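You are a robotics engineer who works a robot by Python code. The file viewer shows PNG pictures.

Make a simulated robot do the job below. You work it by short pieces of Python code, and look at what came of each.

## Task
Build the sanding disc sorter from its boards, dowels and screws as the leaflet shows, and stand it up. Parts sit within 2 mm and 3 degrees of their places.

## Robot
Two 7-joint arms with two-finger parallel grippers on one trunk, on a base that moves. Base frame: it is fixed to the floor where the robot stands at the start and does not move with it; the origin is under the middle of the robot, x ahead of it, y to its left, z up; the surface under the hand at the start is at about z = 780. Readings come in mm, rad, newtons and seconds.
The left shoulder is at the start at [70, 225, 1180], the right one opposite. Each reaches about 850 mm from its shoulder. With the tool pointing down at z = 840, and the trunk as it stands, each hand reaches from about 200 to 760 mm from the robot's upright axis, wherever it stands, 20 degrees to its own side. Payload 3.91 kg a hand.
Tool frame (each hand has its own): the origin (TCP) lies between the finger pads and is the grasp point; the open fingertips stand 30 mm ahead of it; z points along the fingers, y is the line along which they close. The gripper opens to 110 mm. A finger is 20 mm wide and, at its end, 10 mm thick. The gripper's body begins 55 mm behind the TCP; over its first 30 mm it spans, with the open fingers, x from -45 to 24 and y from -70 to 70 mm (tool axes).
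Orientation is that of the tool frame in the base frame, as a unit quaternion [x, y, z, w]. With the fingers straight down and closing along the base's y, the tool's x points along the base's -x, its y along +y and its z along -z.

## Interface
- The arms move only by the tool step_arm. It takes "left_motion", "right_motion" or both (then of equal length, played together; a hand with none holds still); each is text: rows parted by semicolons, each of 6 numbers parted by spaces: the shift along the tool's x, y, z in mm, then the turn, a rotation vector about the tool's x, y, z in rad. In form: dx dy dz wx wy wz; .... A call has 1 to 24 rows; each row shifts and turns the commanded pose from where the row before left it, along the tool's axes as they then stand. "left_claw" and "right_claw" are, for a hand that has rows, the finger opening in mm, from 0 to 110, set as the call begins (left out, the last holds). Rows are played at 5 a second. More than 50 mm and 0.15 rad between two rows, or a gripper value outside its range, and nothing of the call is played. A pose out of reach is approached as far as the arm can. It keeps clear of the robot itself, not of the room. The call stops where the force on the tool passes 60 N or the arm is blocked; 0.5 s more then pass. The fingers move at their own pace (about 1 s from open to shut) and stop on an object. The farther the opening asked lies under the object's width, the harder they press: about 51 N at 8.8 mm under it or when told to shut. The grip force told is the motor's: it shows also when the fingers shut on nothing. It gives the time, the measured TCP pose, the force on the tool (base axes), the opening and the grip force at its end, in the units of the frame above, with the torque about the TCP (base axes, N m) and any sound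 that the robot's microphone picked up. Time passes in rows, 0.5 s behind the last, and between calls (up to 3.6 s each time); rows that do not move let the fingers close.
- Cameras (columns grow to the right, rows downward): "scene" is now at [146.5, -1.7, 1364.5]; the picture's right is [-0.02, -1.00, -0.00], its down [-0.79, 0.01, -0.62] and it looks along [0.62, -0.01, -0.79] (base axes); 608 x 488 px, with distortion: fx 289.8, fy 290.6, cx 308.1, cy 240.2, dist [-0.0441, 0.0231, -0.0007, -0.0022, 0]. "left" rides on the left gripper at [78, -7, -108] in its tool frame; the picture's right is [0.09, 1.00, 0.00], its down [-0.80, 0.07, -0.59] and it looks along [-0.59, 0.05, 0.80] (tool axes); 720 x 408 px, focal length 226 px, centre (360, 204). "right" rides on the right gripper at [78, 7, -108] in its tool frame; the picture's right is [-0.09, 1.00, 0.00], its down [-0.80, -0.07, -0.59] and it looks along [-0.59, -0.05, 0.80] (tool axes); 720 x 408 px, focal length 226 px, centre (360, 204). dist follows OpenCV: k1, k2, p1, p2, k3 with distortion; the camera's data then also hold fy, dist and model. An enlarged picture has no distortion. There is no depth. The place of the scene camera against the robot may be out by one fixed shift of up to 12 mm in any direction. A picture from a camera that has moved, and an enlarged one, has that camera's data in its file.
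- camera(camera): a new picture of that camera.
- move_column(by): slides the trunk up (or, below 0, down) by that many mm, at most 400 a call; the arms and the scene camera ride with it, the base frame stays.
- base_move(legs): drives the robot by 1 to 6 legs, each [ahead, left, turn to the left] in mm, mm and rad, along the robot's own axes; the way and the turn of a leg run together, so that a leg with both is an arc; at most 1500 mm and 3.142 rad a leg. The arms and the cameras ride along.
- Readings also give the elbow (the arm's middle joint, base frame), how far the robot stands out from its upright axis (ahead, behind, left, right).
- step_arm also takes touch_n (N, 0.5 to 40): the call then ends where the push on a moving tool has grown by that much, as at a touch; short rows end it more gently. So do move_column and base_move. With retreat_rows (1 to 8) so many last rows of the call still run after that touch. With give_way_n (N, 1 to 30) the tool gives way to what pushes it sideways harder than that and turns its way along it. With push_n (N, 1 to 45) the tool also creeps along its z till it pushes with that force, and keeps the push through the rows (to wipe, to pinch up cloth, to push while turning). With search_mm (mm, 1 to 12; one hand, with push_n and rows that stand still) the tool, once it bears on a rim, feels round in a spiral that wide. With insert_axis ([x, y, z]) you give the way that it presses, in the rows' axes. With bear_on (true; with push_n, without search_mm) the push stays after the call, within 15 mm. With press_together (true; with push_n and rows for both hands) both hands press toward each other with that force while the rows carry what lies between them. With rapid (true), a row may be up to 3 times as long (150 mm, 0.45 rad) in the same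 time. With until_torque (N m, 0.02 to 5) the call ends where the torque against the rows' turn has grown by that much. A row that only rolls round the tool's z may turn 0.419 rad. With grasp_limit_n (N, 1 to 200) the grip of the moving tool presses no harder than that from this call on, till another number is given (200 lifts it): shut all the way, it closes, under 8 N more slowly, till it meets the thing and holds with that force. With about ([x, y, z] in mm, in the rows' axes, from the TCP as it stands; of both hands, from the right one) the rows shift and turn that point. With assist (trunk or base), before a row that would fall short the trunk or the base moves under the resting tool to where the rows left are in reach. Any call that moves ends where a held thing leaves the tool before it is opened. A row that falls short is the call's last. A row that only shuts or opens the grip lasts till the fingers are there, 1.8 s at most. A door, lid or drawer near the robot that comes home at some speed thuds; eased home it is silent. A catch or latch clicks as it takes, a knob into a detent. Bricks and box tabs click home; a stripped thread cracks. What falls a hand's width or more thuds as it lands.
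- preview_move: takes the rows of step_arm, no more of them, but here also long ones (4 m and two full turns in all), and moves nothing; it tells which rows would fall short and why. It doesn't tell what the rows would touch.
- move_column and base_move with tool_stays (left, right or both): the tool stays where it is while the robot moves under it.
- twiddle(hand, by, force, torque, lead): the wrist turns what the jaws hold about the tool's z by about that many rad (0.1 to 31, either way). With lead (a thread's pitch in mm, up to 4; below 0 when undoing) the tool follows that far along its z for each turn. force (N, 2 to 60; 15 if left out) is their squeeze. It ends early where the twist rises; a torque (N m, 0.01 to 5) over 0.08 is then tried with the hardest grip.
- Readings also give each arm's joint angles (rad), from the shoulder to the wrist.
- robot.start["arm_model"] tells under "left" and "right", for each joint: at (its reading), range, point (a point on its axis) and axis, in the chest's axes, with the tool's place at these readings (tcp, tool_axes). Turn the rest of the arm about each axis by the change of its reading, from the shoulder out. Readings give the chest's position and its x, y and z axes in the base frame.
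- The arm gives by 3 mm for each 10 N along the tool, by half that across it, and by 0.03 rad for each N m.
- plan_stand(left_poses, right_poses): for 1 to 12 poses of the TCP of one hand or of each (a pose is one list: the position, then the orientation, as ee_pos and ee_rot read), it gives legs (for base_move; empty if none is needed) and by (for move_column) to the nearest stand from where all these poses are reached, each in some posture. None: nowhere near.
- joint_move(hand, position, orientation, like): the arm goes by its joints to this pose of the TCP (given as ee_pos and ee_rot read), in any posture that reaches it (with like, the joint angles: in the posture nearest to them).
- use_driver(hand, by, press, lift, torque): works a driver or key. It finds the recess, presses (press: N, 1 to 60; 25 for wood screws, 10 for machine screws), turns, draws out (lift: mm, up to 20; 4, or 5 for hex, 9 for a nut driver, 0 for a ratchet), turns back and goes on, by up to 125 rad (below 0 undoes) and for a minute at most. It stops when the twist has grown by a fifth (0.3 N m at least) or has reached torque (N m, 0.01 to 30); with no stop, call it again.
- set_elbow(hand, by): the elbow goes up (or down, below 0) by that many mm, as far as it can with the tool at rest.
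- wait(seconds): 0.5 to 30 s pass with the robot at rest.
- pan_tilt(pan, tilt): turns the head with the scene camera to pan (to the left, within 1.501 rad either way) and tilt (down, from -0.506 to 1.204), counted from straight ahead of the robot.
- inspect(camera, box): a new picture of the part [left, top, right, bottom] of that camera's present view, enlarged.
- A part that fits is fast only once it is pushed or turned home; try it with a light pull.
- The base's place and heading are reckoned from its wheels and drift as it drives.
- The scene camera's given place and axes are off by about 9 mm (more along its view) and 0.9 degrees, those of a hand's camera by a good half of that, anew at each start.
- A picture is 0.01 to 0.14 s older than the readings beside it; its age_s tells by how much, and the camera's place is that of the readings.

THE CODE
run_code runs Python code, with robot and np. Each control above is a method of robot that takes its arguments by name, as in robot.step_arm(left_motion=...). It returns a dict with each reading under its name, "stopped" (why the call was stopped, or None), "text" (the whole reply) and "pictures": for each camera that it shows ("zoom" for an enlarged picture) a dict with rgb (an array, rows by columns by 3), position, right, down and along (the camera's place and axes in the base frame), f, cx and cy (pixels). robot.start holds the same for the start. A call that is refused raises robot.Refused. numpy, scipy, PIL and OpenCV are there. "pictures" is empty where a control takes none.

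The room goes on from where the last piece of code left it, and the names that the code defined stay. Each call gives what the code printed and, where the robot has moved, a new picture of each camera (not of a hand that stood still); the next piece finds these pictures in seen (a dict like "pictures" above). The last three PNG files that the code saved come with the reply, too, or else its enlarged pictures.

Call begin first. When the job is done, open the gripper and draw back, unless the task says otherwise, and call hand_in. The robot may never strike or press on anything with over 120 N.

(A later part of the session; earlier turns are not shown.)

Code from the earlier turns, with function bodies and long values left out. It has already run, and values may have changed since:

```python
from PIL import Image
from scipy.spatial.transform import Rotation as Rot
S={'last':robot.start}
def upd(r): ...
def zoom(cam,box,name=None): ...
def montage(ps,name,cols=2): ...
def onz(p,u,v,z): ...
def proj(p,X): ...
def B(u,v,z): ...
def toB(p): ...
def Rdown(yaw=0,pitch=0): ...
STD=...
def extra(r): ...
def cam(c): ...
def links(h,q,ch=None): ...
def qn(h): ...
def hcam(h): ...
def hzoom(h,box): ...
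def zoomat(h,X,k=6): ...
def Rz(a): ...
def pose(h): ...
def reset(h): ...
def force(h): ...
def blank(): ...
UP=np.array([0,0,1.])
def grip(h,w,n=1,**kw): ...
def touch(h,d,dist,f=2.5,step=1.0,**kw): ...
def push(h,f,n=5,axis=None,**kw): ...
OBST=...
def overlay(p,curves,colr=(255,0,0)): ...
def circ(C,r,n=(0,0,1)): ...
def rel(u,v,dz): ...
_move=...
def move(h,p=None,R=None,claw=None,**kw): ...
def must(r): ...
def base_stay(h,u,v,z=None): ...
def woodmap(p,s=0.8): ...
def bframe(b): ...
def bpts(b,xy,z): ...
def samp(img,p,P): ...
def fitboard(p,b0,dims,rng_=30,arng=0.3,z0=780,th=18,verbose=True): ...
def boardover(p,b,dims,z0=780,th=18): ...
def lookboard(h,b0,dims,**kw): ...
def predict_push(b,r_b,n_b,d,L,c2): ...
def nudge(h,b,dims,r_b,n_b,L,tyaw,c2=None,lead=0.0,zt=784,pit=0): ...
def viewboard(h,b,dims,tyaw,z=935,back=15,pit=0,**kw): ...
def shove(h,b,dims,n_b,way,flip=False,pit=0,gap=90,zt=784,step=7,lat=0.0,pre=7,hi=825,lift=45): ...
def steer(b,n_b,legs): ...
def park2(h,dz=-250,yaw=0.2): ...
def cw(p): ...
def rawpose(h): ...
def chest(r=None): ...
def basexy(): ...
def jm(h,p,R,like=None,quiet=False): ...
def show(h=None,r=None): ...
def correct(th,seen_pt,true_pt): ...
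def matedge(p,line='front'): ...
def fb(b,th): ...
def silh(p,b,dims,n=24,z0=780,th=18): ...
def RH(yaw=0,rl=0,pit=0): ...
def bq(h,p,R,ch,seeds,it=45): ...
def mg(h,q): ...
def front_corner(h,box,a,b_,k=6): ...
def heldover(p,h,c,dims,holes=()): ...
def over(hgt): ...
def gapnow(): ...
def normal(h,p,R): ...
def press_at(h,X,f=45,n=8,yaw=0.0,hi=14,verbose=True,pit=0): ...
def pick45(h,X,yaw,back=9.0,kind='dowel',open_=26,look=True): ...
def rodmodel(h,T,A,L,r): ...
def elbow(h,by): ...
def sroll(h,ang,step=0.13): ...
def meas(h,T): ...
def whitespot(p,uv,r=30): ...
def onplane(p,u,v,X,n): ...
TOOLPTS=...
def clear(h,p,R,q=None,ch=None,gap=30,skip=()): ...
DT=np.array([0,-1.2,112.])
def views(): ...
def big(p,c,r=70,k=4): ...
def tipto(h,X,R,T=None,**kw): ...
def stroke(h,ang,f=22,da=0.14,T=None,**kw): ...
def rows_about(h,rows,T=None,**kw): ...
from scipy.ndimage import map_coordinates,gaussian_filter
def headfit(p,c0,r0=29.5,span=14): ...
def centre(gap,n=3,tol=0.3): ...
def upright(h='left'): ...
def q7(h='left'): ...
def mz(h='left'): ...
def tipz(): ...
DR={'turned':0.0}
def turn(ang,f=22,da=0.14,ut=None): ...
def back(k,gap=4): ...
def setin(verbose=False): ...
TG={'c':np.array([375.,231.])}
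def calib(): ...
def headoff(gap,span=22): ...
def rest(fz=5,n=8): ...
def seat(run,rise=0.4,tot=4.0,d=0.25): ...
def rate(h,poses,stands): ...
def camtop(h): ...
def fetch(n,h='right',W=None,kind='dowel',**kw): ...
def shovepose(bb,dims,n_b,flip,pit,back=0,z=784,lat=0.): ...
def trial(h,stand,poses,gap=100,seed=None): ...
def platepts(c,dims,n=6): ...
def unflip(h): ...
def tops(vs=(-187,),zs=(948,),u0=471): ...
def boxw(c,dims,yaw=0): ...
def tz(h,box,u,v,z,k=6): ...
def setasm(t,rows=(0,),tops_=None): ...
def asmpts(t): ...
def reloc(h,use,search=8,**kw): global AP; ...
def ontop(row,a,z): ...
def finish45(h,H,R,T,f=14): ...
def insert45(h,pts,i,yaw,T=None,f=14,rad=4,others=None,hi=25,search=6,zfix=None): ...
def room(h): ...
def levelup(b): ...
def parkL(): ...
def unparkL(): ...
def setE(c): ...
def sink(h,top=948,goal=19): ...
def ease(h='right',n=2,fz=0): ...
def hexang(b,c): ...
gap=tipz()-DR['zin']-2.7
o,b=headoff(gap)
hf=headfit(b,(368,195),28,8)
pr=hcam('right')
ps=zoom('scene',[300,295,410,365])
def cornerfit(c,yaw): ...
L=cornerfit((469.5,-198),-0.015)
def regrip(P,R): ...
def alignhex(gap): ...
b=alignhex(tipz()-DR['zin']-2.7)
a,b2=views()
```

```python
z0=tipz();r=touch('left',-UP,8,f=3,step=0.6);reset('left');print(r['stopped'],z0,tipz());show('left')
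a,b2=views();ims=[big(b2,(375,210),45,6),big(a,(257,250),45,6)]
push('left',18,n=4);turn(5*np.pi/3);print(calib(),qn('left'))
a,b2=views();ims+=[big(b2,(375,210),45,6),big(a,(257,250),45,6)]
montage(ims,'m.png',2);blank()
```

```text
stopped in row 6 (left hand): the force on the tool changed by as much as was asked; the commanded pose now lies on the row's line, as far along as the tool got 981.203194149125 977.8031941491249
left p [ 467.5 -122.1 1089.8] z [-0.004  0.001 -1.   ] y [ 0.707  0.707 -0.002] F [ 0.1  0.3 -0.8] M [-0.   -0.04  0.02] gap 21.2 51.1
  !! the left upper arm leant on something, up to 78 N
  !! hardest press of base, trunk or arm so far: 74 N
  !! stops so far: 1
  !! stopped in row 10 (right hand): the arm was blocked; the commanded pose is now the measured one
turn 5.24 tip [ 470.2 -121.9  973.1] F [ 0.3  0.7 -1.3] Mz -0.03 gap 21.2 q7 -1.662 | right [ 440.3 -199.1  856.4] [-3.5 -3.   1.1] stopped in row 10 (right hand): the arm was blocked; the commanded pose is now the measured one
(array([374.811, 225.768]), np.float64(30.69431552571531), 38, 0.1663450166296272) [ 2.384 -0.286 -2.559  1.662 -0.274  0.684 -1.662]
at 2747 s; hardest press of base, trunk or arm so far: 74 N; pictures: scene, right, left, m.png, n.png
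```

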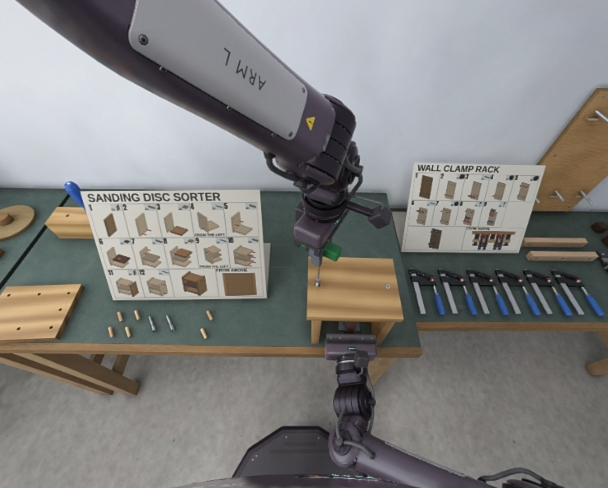

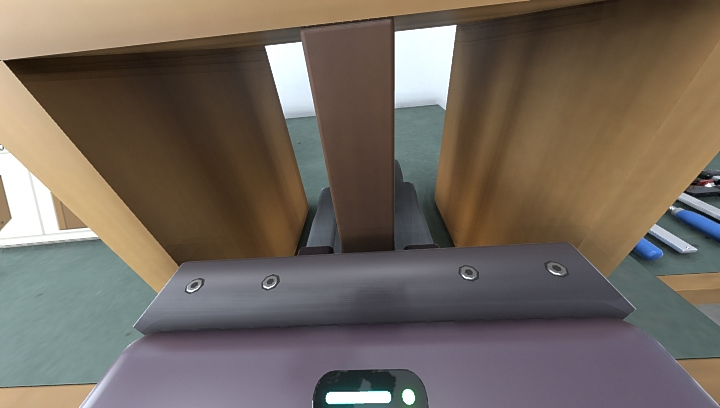

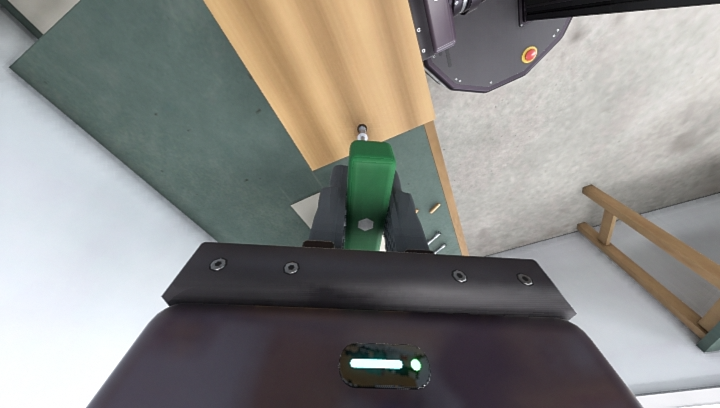

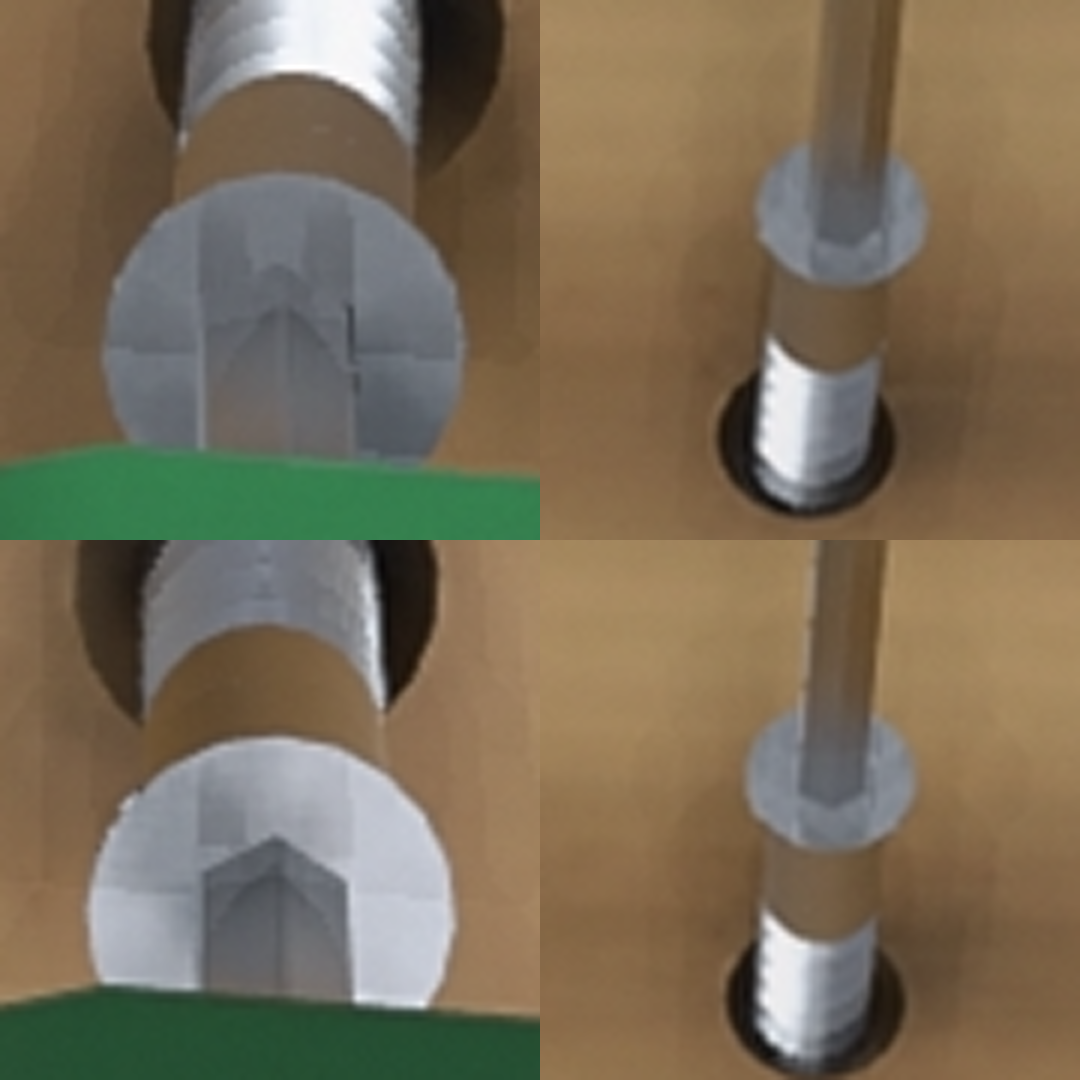

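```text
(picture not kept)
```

```python
print('elbow',toB(S['last']['left_elbow']).round(),'chest',toB(chest()[0]).round(),'scene cam',toB(cam('scene')['position']).round(),'base',basexy())
def armhead(h,q=None):
    L=links(h,qn(h) if q is None else q,None);c=toB(cam('scene')['position']) if 'hc' not in DR else toB(chest()[0])+DR['hc']
    DR['hc']=c-toB(chest()[0]);P=np.linspace(L[0],L[1],30);return np.linalg.norm(P-c,axis=1).min(),L
print(armhead('left'));print(armhead('left',np.array([2.367,-0.202,-2.466,1.703,-0.415,0.642,-2.026]))[0],armhead('left',np.array([1.94,0.06,-1.936,1.532,-1.241,0.384,1.688]))[0])
DR['zin']=tipz();back(2,gap=6);print(qn('left'),armhead('left')[0]);show()
```

```text
elbow [ 275.   41. 1536.] chest [  11.  -84. 1339.] scene cam [ 140.  -85. 1525.] base [  8.78  -84.214  -0.001]
(np.float64(183.8187558005588), array([[  75.72 ,  141.463, 1339.156],
       [ 283.2  ,   46.291, 1534.819],
       [ 422.469, -102.608, 1334.664],
       [ 465.567, -122.414, 1276.487],
       [ 466.03 , -121.666, 1086.482]]))
201.07663156075375 273.15531962316123
  !! the left upper arm leant on something, up to 27 N
  !! hardest press of base, trunk or arm so far: 74 N
  !! stops so far: 1
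  !! hardest press of base, trunk or arm so far: 74 N
  !! stops so far: 1
[ 2.012  0.01  -2.051  1.552 -1.107  0.445 -0.033] 263.1020179054651
left p [ 470.3 -123.1 1093.6] z [ 0.002  0.002 -1.   ] y [-0.001 -1.    -0.002] F [ 0.1 -0.4 -1.4] M [-0.01  0.04 -0.01] gap 21.2 51.5
right p [ 441.  -198.5  855.8] z [ 0.999 -0.025  0.028] y [-0.025 -1.    -0.001] F [-2.5 -3.4  3.9] M [-0.06  0.93  0.44] gap 17.8 51.3
at 2756 s; hardest press of base, trunk or arm so far: 74 N; pictures: scene, left
```

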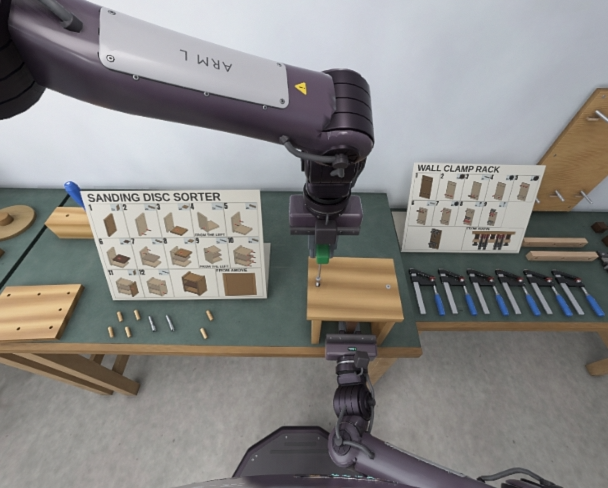

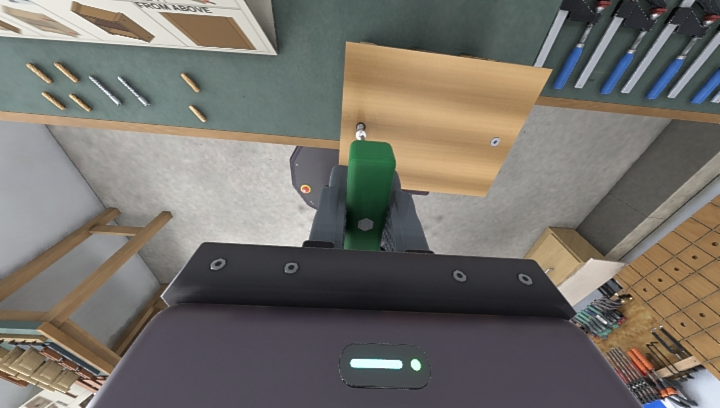

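```python
rows_about('left',[[0,0,-4,0,0,0]]*2+[[0]*6])
n=20;rows_about('left',[[0,0,0,0,0,-2*np.pi/3/n]]*n+[[0]*6]);print(qn('left'))
grip('right',30,2)
def base_both(u,v):
    b0=basexy();dd=Rz(-b0[2])@np.array([u-b0[0],v-b0[1],0])
    r=upd(robot.base_move(legs=[[float(dd[0]),float(dd[1]),float(-b0[2])]],tool_stays='both'));extra(r);reset('left');reset('right');print('base',basexy())
STD=tuple(STD)+('hardest press','stops so far')
base_both(5,-168);print(qn('left'),qn('right'),armhead('left')[0]);show()
z=hzoom('right',[280,0,440,90]);L=heldover(None,'right',(0,0,29.5),(150,18,150));a,b2=views()
montage([overlay(z,L),b2],'m.png');blank()
```

```text
!! hardest press of base, trunk or arm so far: 74 N
  !! stops so far: 1
  !! hardest press of base, trunk or arm so far: 74 N
  !! stops so far: 1
[ 1.941  0.047 -1.944  1.531 -1.232  0.377  2.   ]
  !! hardest press of base, trunk or arm so far: 74 N
  !! stops so far: 1
base [   6.248 -166.928    0.003]
[ 1.981  0.293 -1.997  1.716 -1.218  0.339  1.918] [ 0.014  0.066 -1.192  1.035  1.258  0.18  -2.567] 291.32001736960916
left p [ 471.8 -121.9 1100.9] z [ 0.002  0.004 -1.   ] y [0.867 0.498 0.003] F [-0.4  1.6 -1.3] M [-0.02 -0.    0.04] gap 21.2 51.0
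right p [ 441.3 -199.2  855. ] z [ 1.    -0.02   0.011] y [-0.02 -1.    0.  ] F [-0.5 -0.5  0. ] M [0.   0.   0.03] gap 29.7 0.0
at 2767 s; hardest press of base, trunk or arm so far: 74 N; pictures: scene, right, left, m.png, n.png
```

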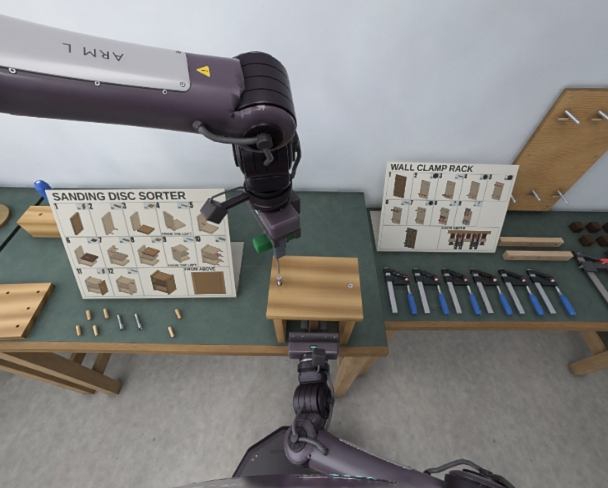

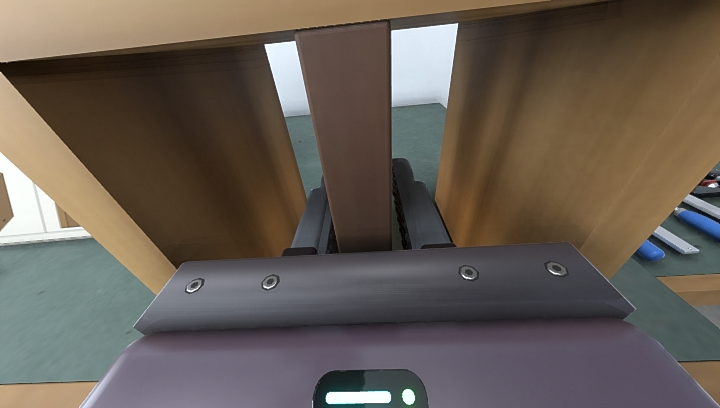

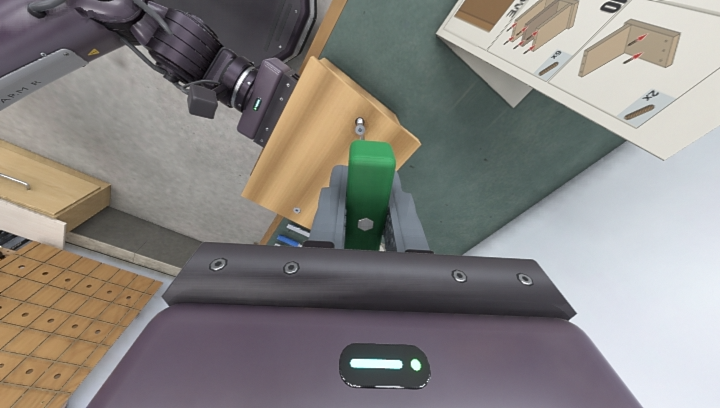

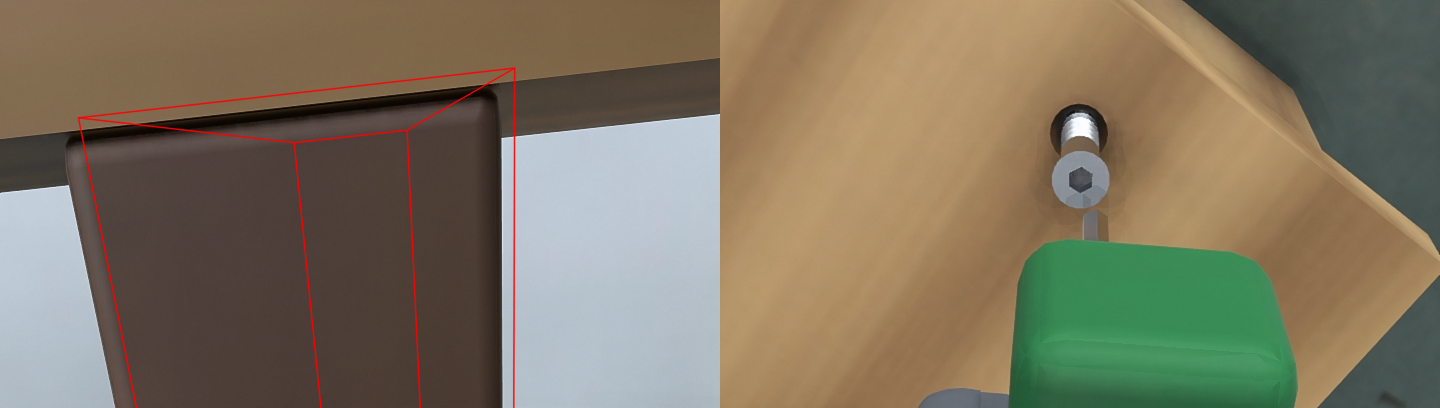

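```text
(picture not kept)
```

```python
reset('right');P,R=pose('right');regrip(P-R[:,1]*0.7,RH(-0.02,0))
TG['c']=np.array([375.,230.5]);DR['zin']=972.3
def fixright():
    if 'ref' not in DR or DR['ref'] is None: return
    P,R=DR['ref'];p,Rm=rawpose('right');e=np.linalg.norm(Rot.from_matrix(Rm@R.T).as_rotvec())
    if abs(p[2]-P[2])>2.5 or e>0.045 or force('right')[2]<-6:
        print('  right drifted',toB(p-P).round(1),round(e,3));grip('right',24,2);reset('right');p,Rm=pose('right');z=toB(Rm[:,2])
        P2=np.r_[p[:2],P[2]];R2=RH(np.arctan2(z[1],z[0]),0);_move('right',P2,R2,contact=True,n=2,tail=2,quiet=True);grip('right',0,4);DR['ref']=(P2,R2)
def gturn(kmax=4,f=22,stop=0.97):
    k=0
    while k<kmax:
        r=stroke('left',np.pi/3,f,0.14);k+=1;DR['zin']=tipz();DR['turned']+=np.pi/3;hd=armhead('left')[0]
        if r['stopped'] or 'leant' in r['text']: raise Exception('stroke stopped')
        if hd<240 or mz()>stop: break
    print('turned %.1f tip'%DR['turned'],toB(meas('left',DT)).round(1),'F',force('left').round(1),'Mz %.2f q2 %.2f q7 %.2f head %d'%(mz(),qn('left')[1],q7(),hd),'| right',force('right').round(1))
    return k
DR['turned']=4.2
b=alignhex(tipz()-DR['zin']-2.7)
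rows_about('left',[[0,0,(tipz()-DR['zin']-2.7-5)/3,0,0,0]]*3+[[0]*6]*2)
for c in range(3):
    setin();k=gturn();calib();back(k);fixright()
a,b2=views();montage([big(b2,(375,205),60,5),big(a,(257,250),60,5)],'m.png',2);blank()
```

```text
right p [ 442.8 -198.6  856. ] z [ 1.   -0.02  0.01] y [-0.02 -1.    0.  ] F [ 0.6  0.2 -0.1] M [ 0.   0.  -0.1] gap 17.6 50.8
  off [ 3.04 -2.68] hex 0.043 amp 0.71
  off [ 0.72 -0.35] hex -0.019 amp 0.70
  off [ 0.51 -0.01] hex -0.026 amp 0.75
  set in: over last depth 0.8 off [-0.18  0.17] Mz 0.2
turned 8.4 tip [ 469.9 -122.5  970.7] F [-0.6 -0.5 19.6] Mz 0.29 q2 0.01 q7 -2.01 head 242 | right [-0.7  0.8 -1.2]
  set in: over last depth 0.9 off [-0.15 -0.04] Mz 0.07
turned 12.6 tip [ 469.6 -123.3  969.2] F [-1.2  2.  18.6] Mz 0.34 q2 0.03 q7 -2.02 head 246 | right [ 1.1 -1.6 -0.5]
  right drifted [-0.6 -0.9  2.9] 0.056
  set in: over last depth -0.8 off [-0.39 -0.68] Mz 0.09
turned 16.8 tip [ 468.8 -123.7  966.5] F [-0.5  0.4 19.6] Mz 0.41 q2 0.05 q7 -2.03 head 252 | right [ 1.6 -1.   0.5]
at 2846 s; hardest press of base, trunk or arm so far: 74 N; pictures: scene, right, left, m.png, n.png
```

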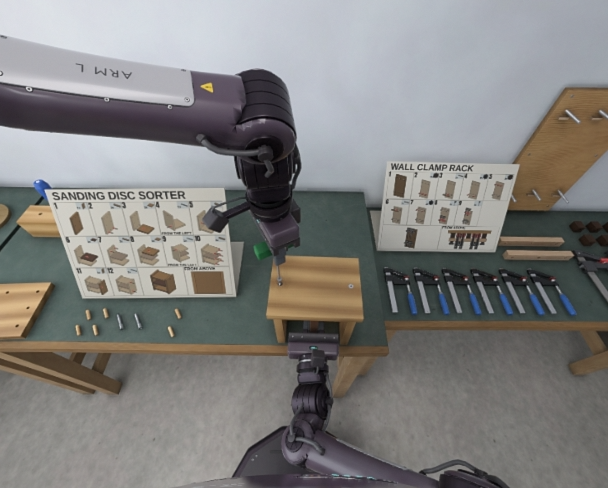

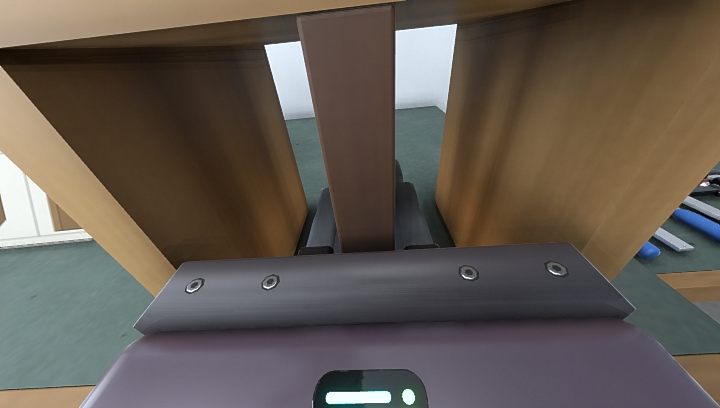

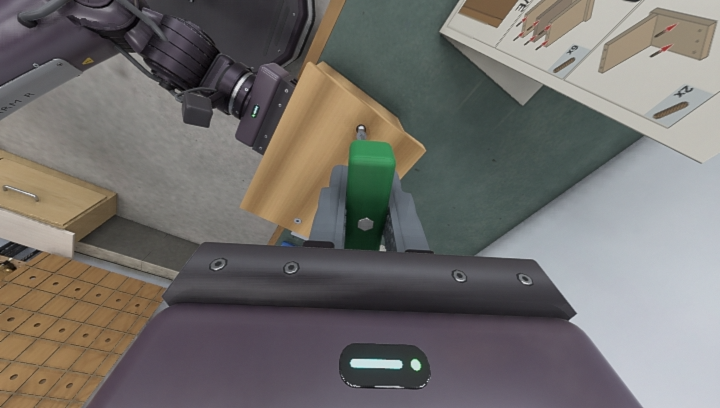

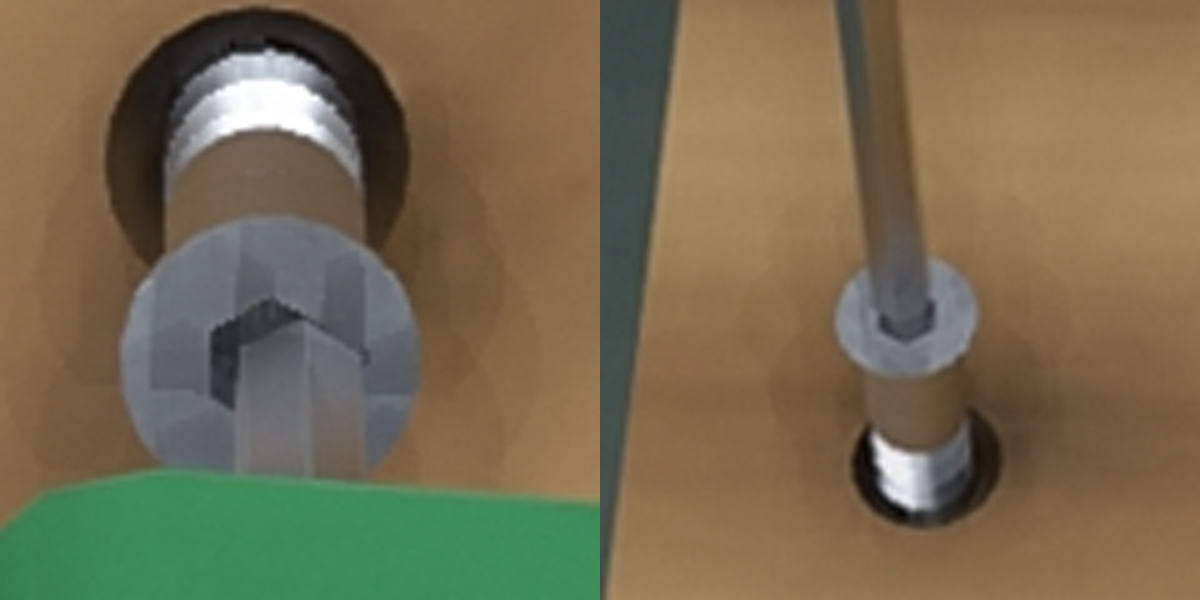

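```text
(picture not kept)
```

```python
for c in range(9):
    setin();k=gturn(stop=1.0);m=mz();calib();back(k);fixright()
    if m>0.93 or DR['zin']<950.5: break
a,b2=views();montage([big(b2,(375,205),60,5),big(a,(257,270),60,5),hzoom('right',[280,0,440,90])],'m.png',2);blank()
```

```text
set in: over last depth 0.4 off [ 0.25 -0.13] Mz 0.2
turned 21.0 tip [ 469.5 -122.6  963.1] F [-2.1  1.7 20.7] Mz 0.50 q2 0.02 q7 -1.98 head 247 | right [-0.9 -2.4  0.5]
  right drifted [-1.  -0.6  0.2] 0.047
  set in: over last depth 0.9 off [-0.38 -0.22] Mz 0.01
turned 25.1 tip [ 469.  -123.7  962.5] F [-2.2 -0.1 22.8] Mz 0.54 q2 0.06 q7 -1.98 head 253 | right [-0.3 -0.8 -0.4]
  set in: over last depth 0.1 off [-0.74 -0.16] Mz 0.26
turned 29.3 tip [ 469.  -123.1  960.8] F [-1.1  0.7 20.9] Mz 0.64 q2 0.02 q7 -1.93 head 247 | right [-0.2 -0.6  0. ]
  right drifted [-1.1  1.2  1. ] 0.053
  set in: over last depth -1.1 off [-0.02  0.58] Mz 0.05
turned 33.5 tip [ 468.1 -125.8  959.4] F [ 0.   0.5 20.2] Mz 0.72 q2 0.04 q7 -1.90 head 251 | right [-0.7 -0.1  0.3]
  set in: over last depth -0.7 off [0.16 0.73] Mz 0.17
turned 37.7 tip [ 469.2 -124.4  957.2] F [-1.1  1.4 20.8] Mz 0.77 q2 0.01 q7 -1.85 head 246 | right [ 0.9  1.2 -0.5]
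  set in: over last depth -0.0 off [-0.41  0.94] Mz 0.14
turned 41.9 tip [ 469.1 -126.4  956.6] F [-0.5 -0.9 17.6] Mz 0.81 q2 0.02 q7 -1.81 head 248 | right [-0.7  0.4 -0.4]
  set in: over last depth -1.2 off [ 0.27 -0.63] Mz 0.35
turned 46.1 tip [ 466.7 -124.8  953.1] F [ 0.8  0.2 20.8] Mz 0.86 q2 0.05 q7 -1.81 head 255 | right [-2.7  1.  -5.1]
  right drifted [-0.  -2.2  2.5] 0.05
  set in: over last depth -1.1 off [ 0.64 -0.66] Mz 0.15
turned 50.3 tip [ 465.7 -125.8  951.7] F [-0.9  0.1 22.6] Mz 0.94 q2 0.04 q7 -1.76 head 254 | right [-0.5  1.1 -0.9]
at 3041 s; hardest press of base, trunk or arm so far: 74 N; pictures: scene, left, m.png, n.png
```

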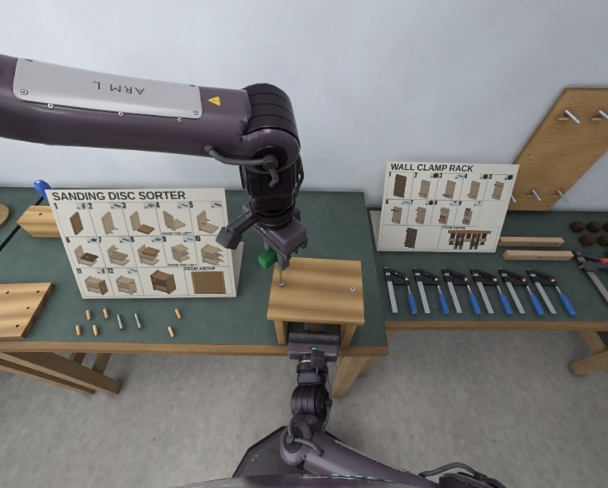

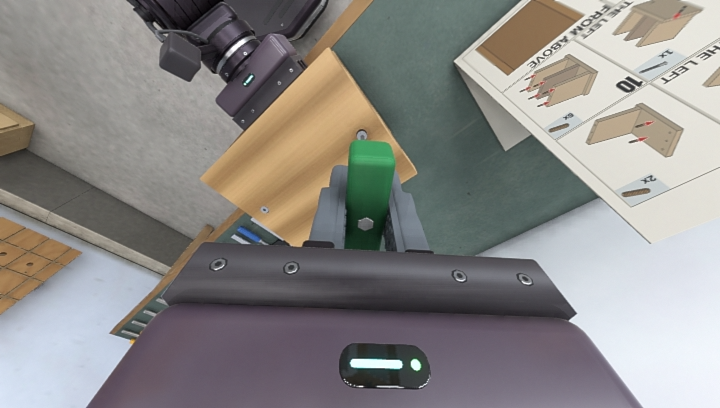

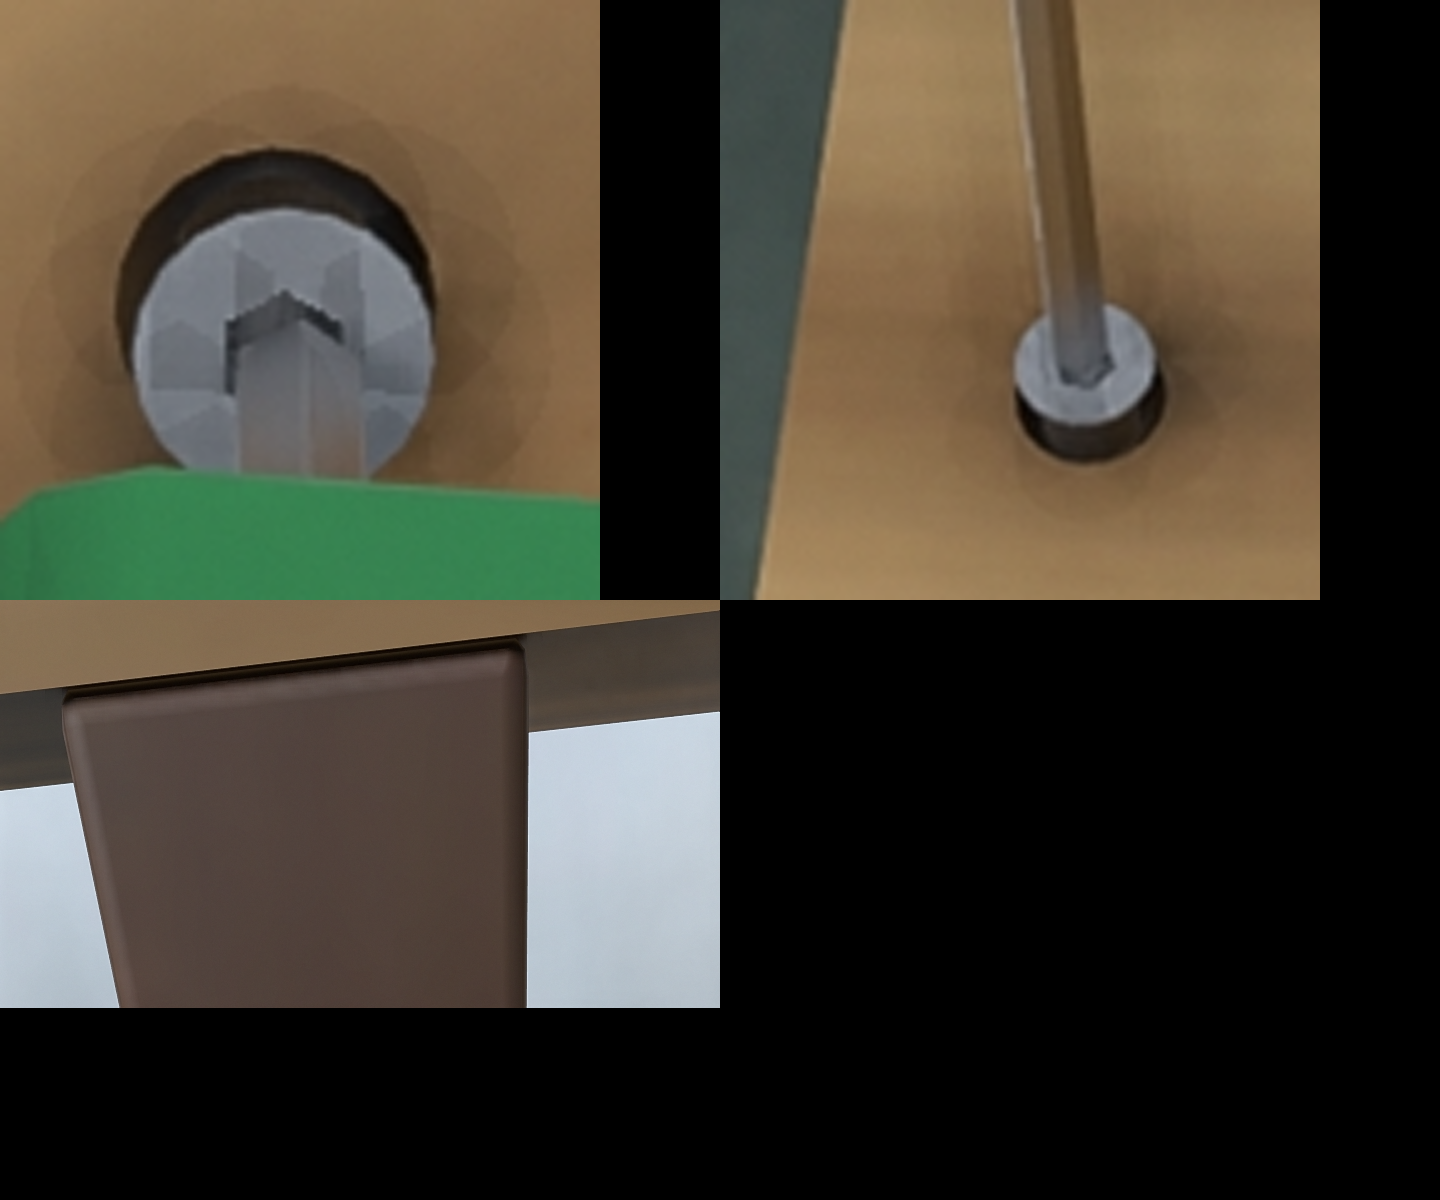

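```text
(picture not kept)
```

```python
def seat(run,rise=0.4,tot=4.18,d=0.262):
    a=0;log=[]
    while a<tot-1e-3:
        r=stroke('left',d,22,0.06);a+=d;DR['turned']+=d;m=mz();DR['zin']=tipz();log.append(round(m,2))
        if r['stopped'] or 'leant' in r['text']: raise Exception('stroke stopped')
        if m>run+rise: print('  seat',log,'turned %.1f'%DR['turned']);return True
        if m>run+0.12: d=0.1
        if armhead('left')[0]<235: break
    print('  seat',log,'turned %.1f'%DR['turned']);DR['a']=a;return False
setin();k=gturn(stop=1.15);calib();back(k);fixright()
for c in range(3):
    setin()
    if seat(1.08): break
    calib();back(int(round(DR['a']/(np.pi/3))));fixright()
a,b2=views();montage([big(b2,(375,205),60,5),big(a,(257,280),60,5)],'m.png',2);blank()
```

```text
set in: over last depth -0.2 off [ 0.06 -0.26] Mz 0.21
turned 54.5 tip [ 466.1 -126.6  948.4] F [-0.   0.6 19.2] Mz 0.99 q2 0.04 q7 -1.70 head 254 | right [0.1 1.  0.1]
  set in: over last depth -0.5 off [0.4  0.03] Mz 0.27
  seat [0.95, 1.02, 1.04, 1.04, 1.02, 1.01, 1.05, 1.07, 0.99, 1.05, 1.04, 1.07, 1.01, 1.05, 1.08, 1.07] turned 58.7
  right drifted [-2.  -1.1  1. ] 0.053
  set in: over last depth 1.1 off [-0.93  0.22] Mz 0.32
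  seat [1.02, 1.05, 1.07, 1.07, 1.08, 1.12, 1.06, 1.1, 1.67] turned 61.0
at 3118 s; hardest press of base, trunk or arm so far: 74 N; pictures: scene, right, left, m.png, n.png
```

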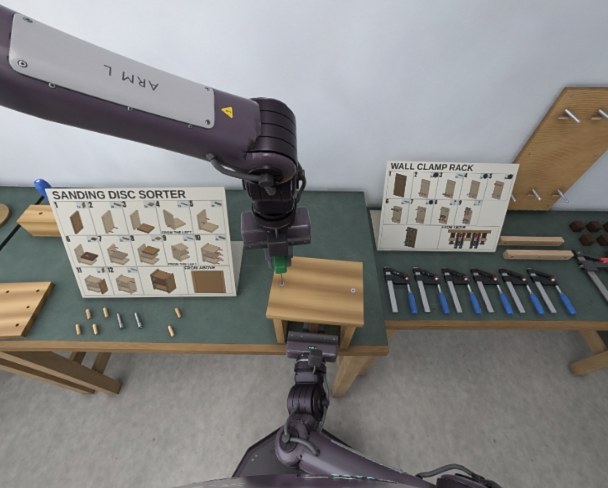

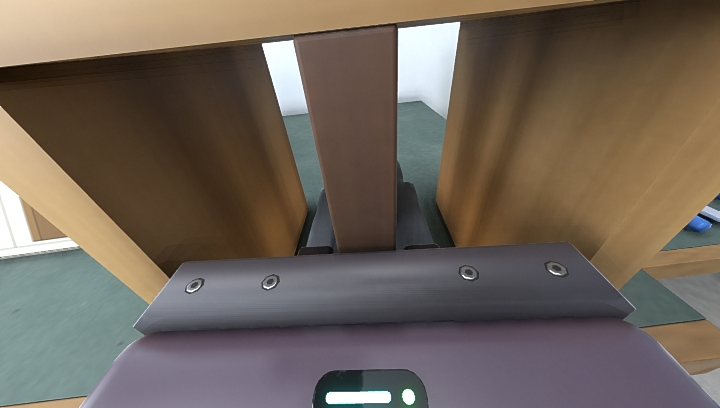

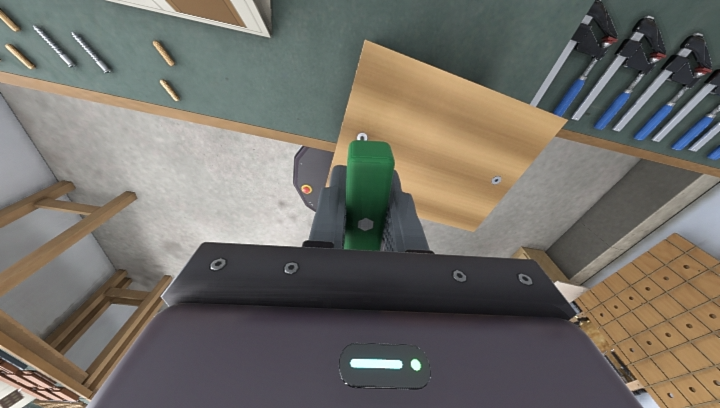

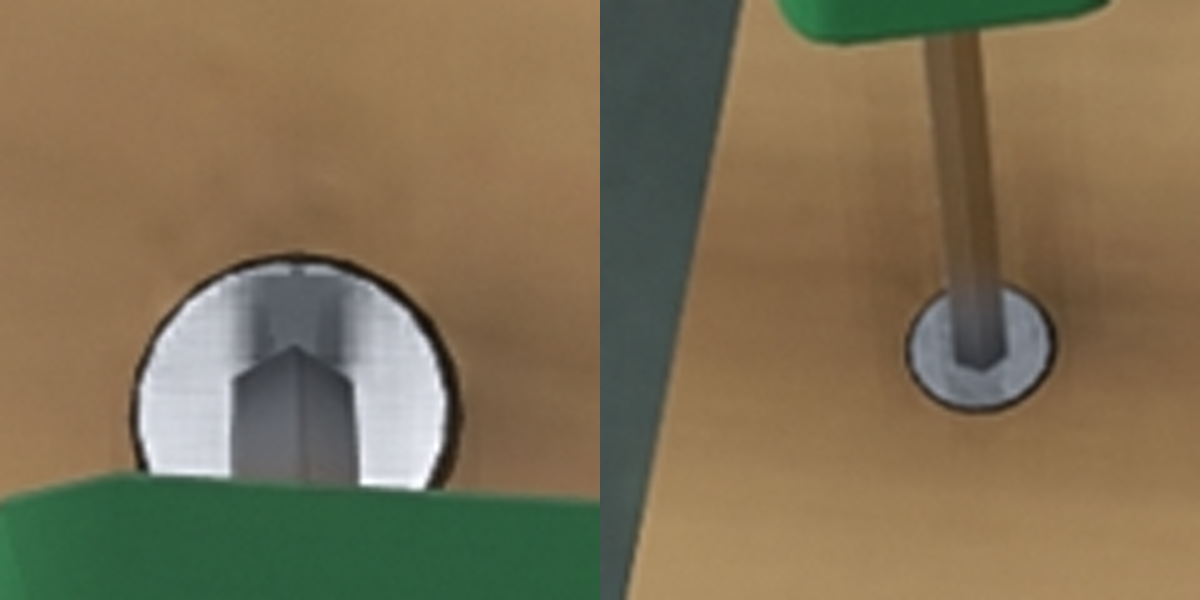

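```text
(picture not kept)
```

```python
back(2,gap=14);show()
grip('right',40,2)
reset('left');must(move('left',B(467,-235,1125),Rdown(-np.pi/2,0),tail=1,quiet=True))
pl=hcam('left')
def findhead(hh,X,k=6):
    p=zoomat(hh,X,k);c0=proj(p,X)[0];r0=p['f']*5/np.linalg.norm(X-p['position']);hf=headfit(p,c0,r0*1.03,30)
    return onz(p,hf[0][0]+0.5,hf[0][1]+0.5,X[2]),p,hf
del OBST['scr']
A1,p1,f1=findhead('left',B(466,-126,947.5));A2,p2,f2=findhead('left',B(450,-281,947.5));print(toB(A1),toB(A2),np.linalg.norm(A1-A2))
montage([overlay(p1,[circ(A1,5,UP)]),overlay(p2,[circ(A2,5,UP)])],'m.png');blank()
```

```text
left p [ 464.7 -126.8 1074. ] z [-0.001  0.004 -1.   ] y [0.778 0.628 0.002] F [ 0.1 -0.5 -0.1] M [0.02 0.   0.  ] gap 21.6 50.9
right p [ 436.8 -202.1  857. ] z [ 0.997 -0.07   0.017] y [-0.07  -0.998  0.   ] F [-1.2 -3.7  0.3] M [-0.01 -0.69 -0.38] gap 17.6 50.9
[ 464.254 -128.865  947.5  ] [ 452.652 -283.525  947.5  ] 155.0949557392487
at 3126 s; hardest press of base, trunk or arm so far: 74 N; pictures: scene, right, left, m.png, n.png
```

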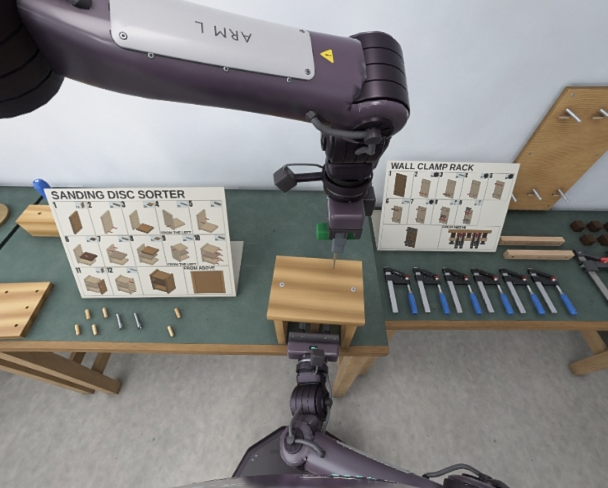

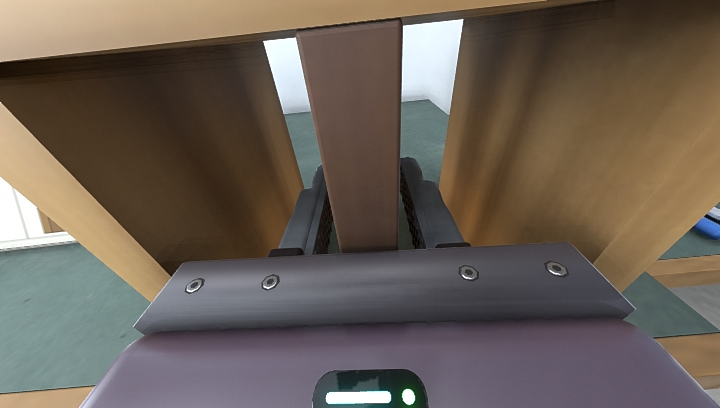

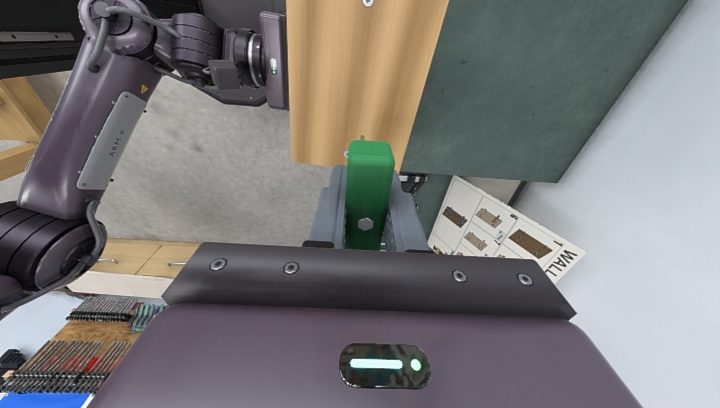

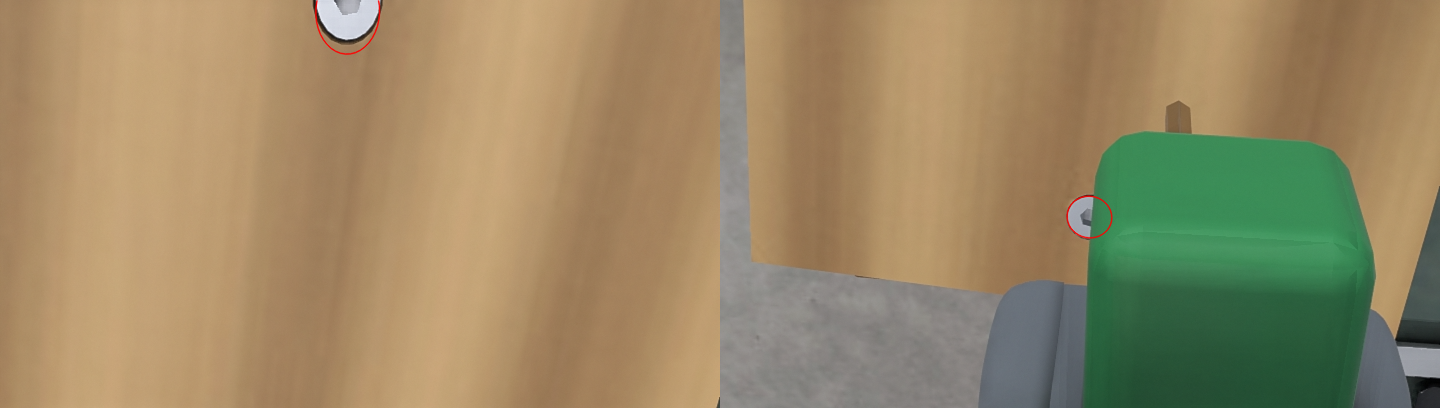

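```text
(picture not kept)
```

```python
h='right';SKIP={'green','box'}
reset(h);P,R=pose(h);R2=RH(-0.073,0)
_move(h,np.r_[(P-R2[:,2]*7+R2[:,1]*0.5)[:2],855.0],R2,contact=True,n=3,tail=2)
SKIP={'green'}
must(move('left',rel(490,130,-225),Rdown(-1.1,0.25),quiet=True));parkL()
del OBST['box']
grip(h,0,6);show(h)
TOOLPTS['right']=np.array([[x,y,z] for x in (-75,0,93) for y in (-100,-50,0,50,100) for z in (-45,30,105)],float)
_move(h,pose(h)[0]+UP*25,contact=True,step=4,tail=3);reset(h)
must(move(h,B(442,-195,940),RH(0,0),step=15,tail=1))
base_stay(h,-70,-110);print(qn(h))
z=hzoom(h,[280,0,440,90]);Image.fromarray(overlay(z,heldover(None,h,(0,0,29.5),(150,18,150)))).save('m.png')
```

```text
right p [ 431.1 -201.7  855.1] z [ 0.998 -0.069  0.006] y [-0.069 -0.998  0.001] F [ 0.1 -0.5  0.4] M [ 0.01  0.   -0.01] gap 39.8 0.0
left parked [ 1.799  2.435 -1.894  2.314 -0.951 -0.206  1.433]
right p [ 430.2 -200.8  855.8] z [ 0.997 -0.079  0.007] y [-0.079 -0.997  0.002] F [-3.1 -2.9  0. ] M [ 0.03 -0.55 -0.32] gap 17.8 50.7
right p [ 429.8 -202.1  880. ] z [ 0.997 -0.072  0.   ] y [-0.072 -0.997  0.001] F [ -0.3  -0.3 -13.1] M [ 0.01  0.36 -0.01] gap 17.8 50.9
right p [ 442.1 -194.8  940.2] z [ 1.    -0.006  0.003] y [-0.006 -1.    -0.002] F [  0.9   0.3 -12.9] M [0.04 0.37 0.01] gap 17.8 50.7
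base [ -70.757 -113.327    0.005] hand [ 442. -196.  938.]
[ 0.08   0.323 -1.07   1.482  1.051 -0.03  -2.737]
at 3144 s; hardest press of base, trunk or arm so far: 74 N; pictures: scene, right, left, m.png
```

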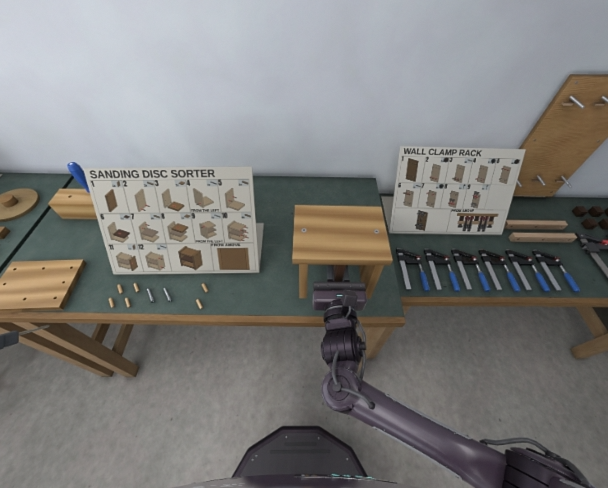

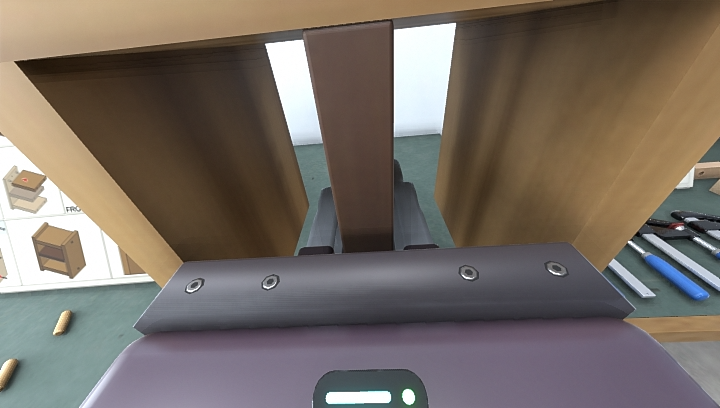

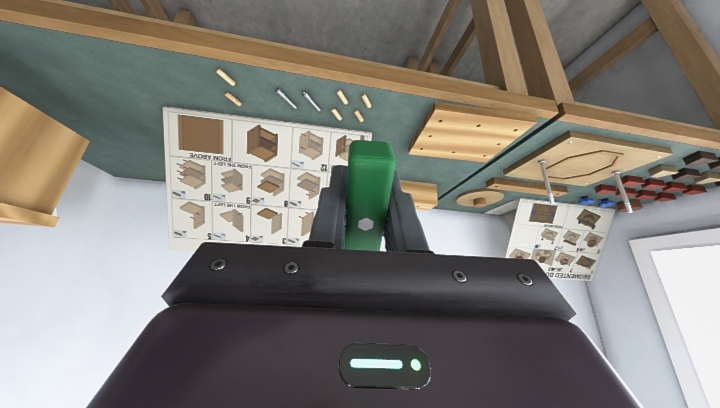

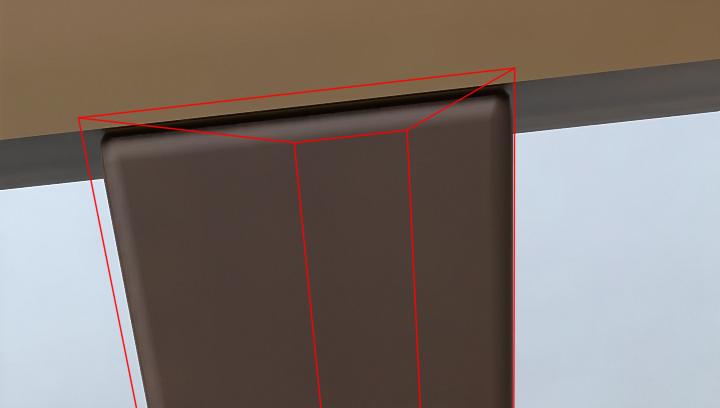

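```python
sroll(h,np.pi);show(h);print(qn(h))
must(move(h,B(443,-190,886),RH(0,np.pi),step=15,tail=1))
r=touch(h,-UP,18,f=6,step=0.8);print(r['stopped']);show(h)
for k in range(6):
    if force(h)[2]>-2: break
    _move(h,pose(h)[0]-UP*0.8,contact=True,tail=2)
grip(h,26,2);grip(h,44,2);TOOLPTS['right']=np.zeros((0,3));P,R=rawpose(h);c=toB(P+R[:,2]*32)
must(move(h,pose(h)[0]+B(-105,0,3),contact=True,step=15,quiet=True));reset(h)
AP=asmpts(np.array([c[0],c[1]+78,948,0.0]));setasm(toB((AP[8]+AP[9])/2),(0,1,2))
ims=[zoomat(h,AP[i]+B(-27,0,0),5) for i in (5,6,7)]
montage(ims,'m.png');blank()
```

```text
right p [ 441.  -195.2  938.3] z [ 1.    -0.01  -0.001] y [ 0.01  1.   -0.  ] F [ -0.9  -0.3 -11.7] M [0.01 0.4  0.02] gap 17.8 50.4
[-0.284 -0.054 -0.419  1.581  0.414  0.278 -0.056]
  (close: {'bench': 13} )
right p [ 443.8 -190.6  886.2] z [ 1.    -0.003 -0.003] y [0.003 1.    0.004] F [ -0.1  -0.8 -12. ] M [0.   0.41 0.  ] gap 17.8 51.0
stopped in row 22 (right hand): the force on the tool changed by as much as was asked; the commanded pose now lies on the row's line, as far along as the tool got
right p [ 443.4 -189.5  872.7] z [ 1.     0.001 -0.007] y [-0.001  1.    -0.001] F [ 0.5 -0.5 -7.6] M [0.02 0.49 0.11] gap 17.8 51.0
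right p [ 443.5 -189.5  872.6] z [ 1.    -0.002 -0.008] y [ 0.002  1.    -0.001] F [ 1.3  0.3 -4.7] M [ 0.07  0.72 -0.01] gap 17.8 50.9
right p [ 443.5 -189.5  872.6] z [ 1.    -0.002 -0.008] y [ 0.002  1.    -0.001] F [ 2.1  0.7 -2.4] M [ 0.03  0.64 -0.01] gap 17.8 50.6
right p [ 443.6 -189.5  872.6] z [ 1.    -0.002 -0.008] y [ 0.002  1.    -0.001] F [ 2.5 -0.   1.3] M [ 0.03  0.72 -0.18] gap 17.8 50.8
at 3164 s; hardest press of base, trunk or arm so far: 74 N; pictures: scene, right, m.png, n.png
```

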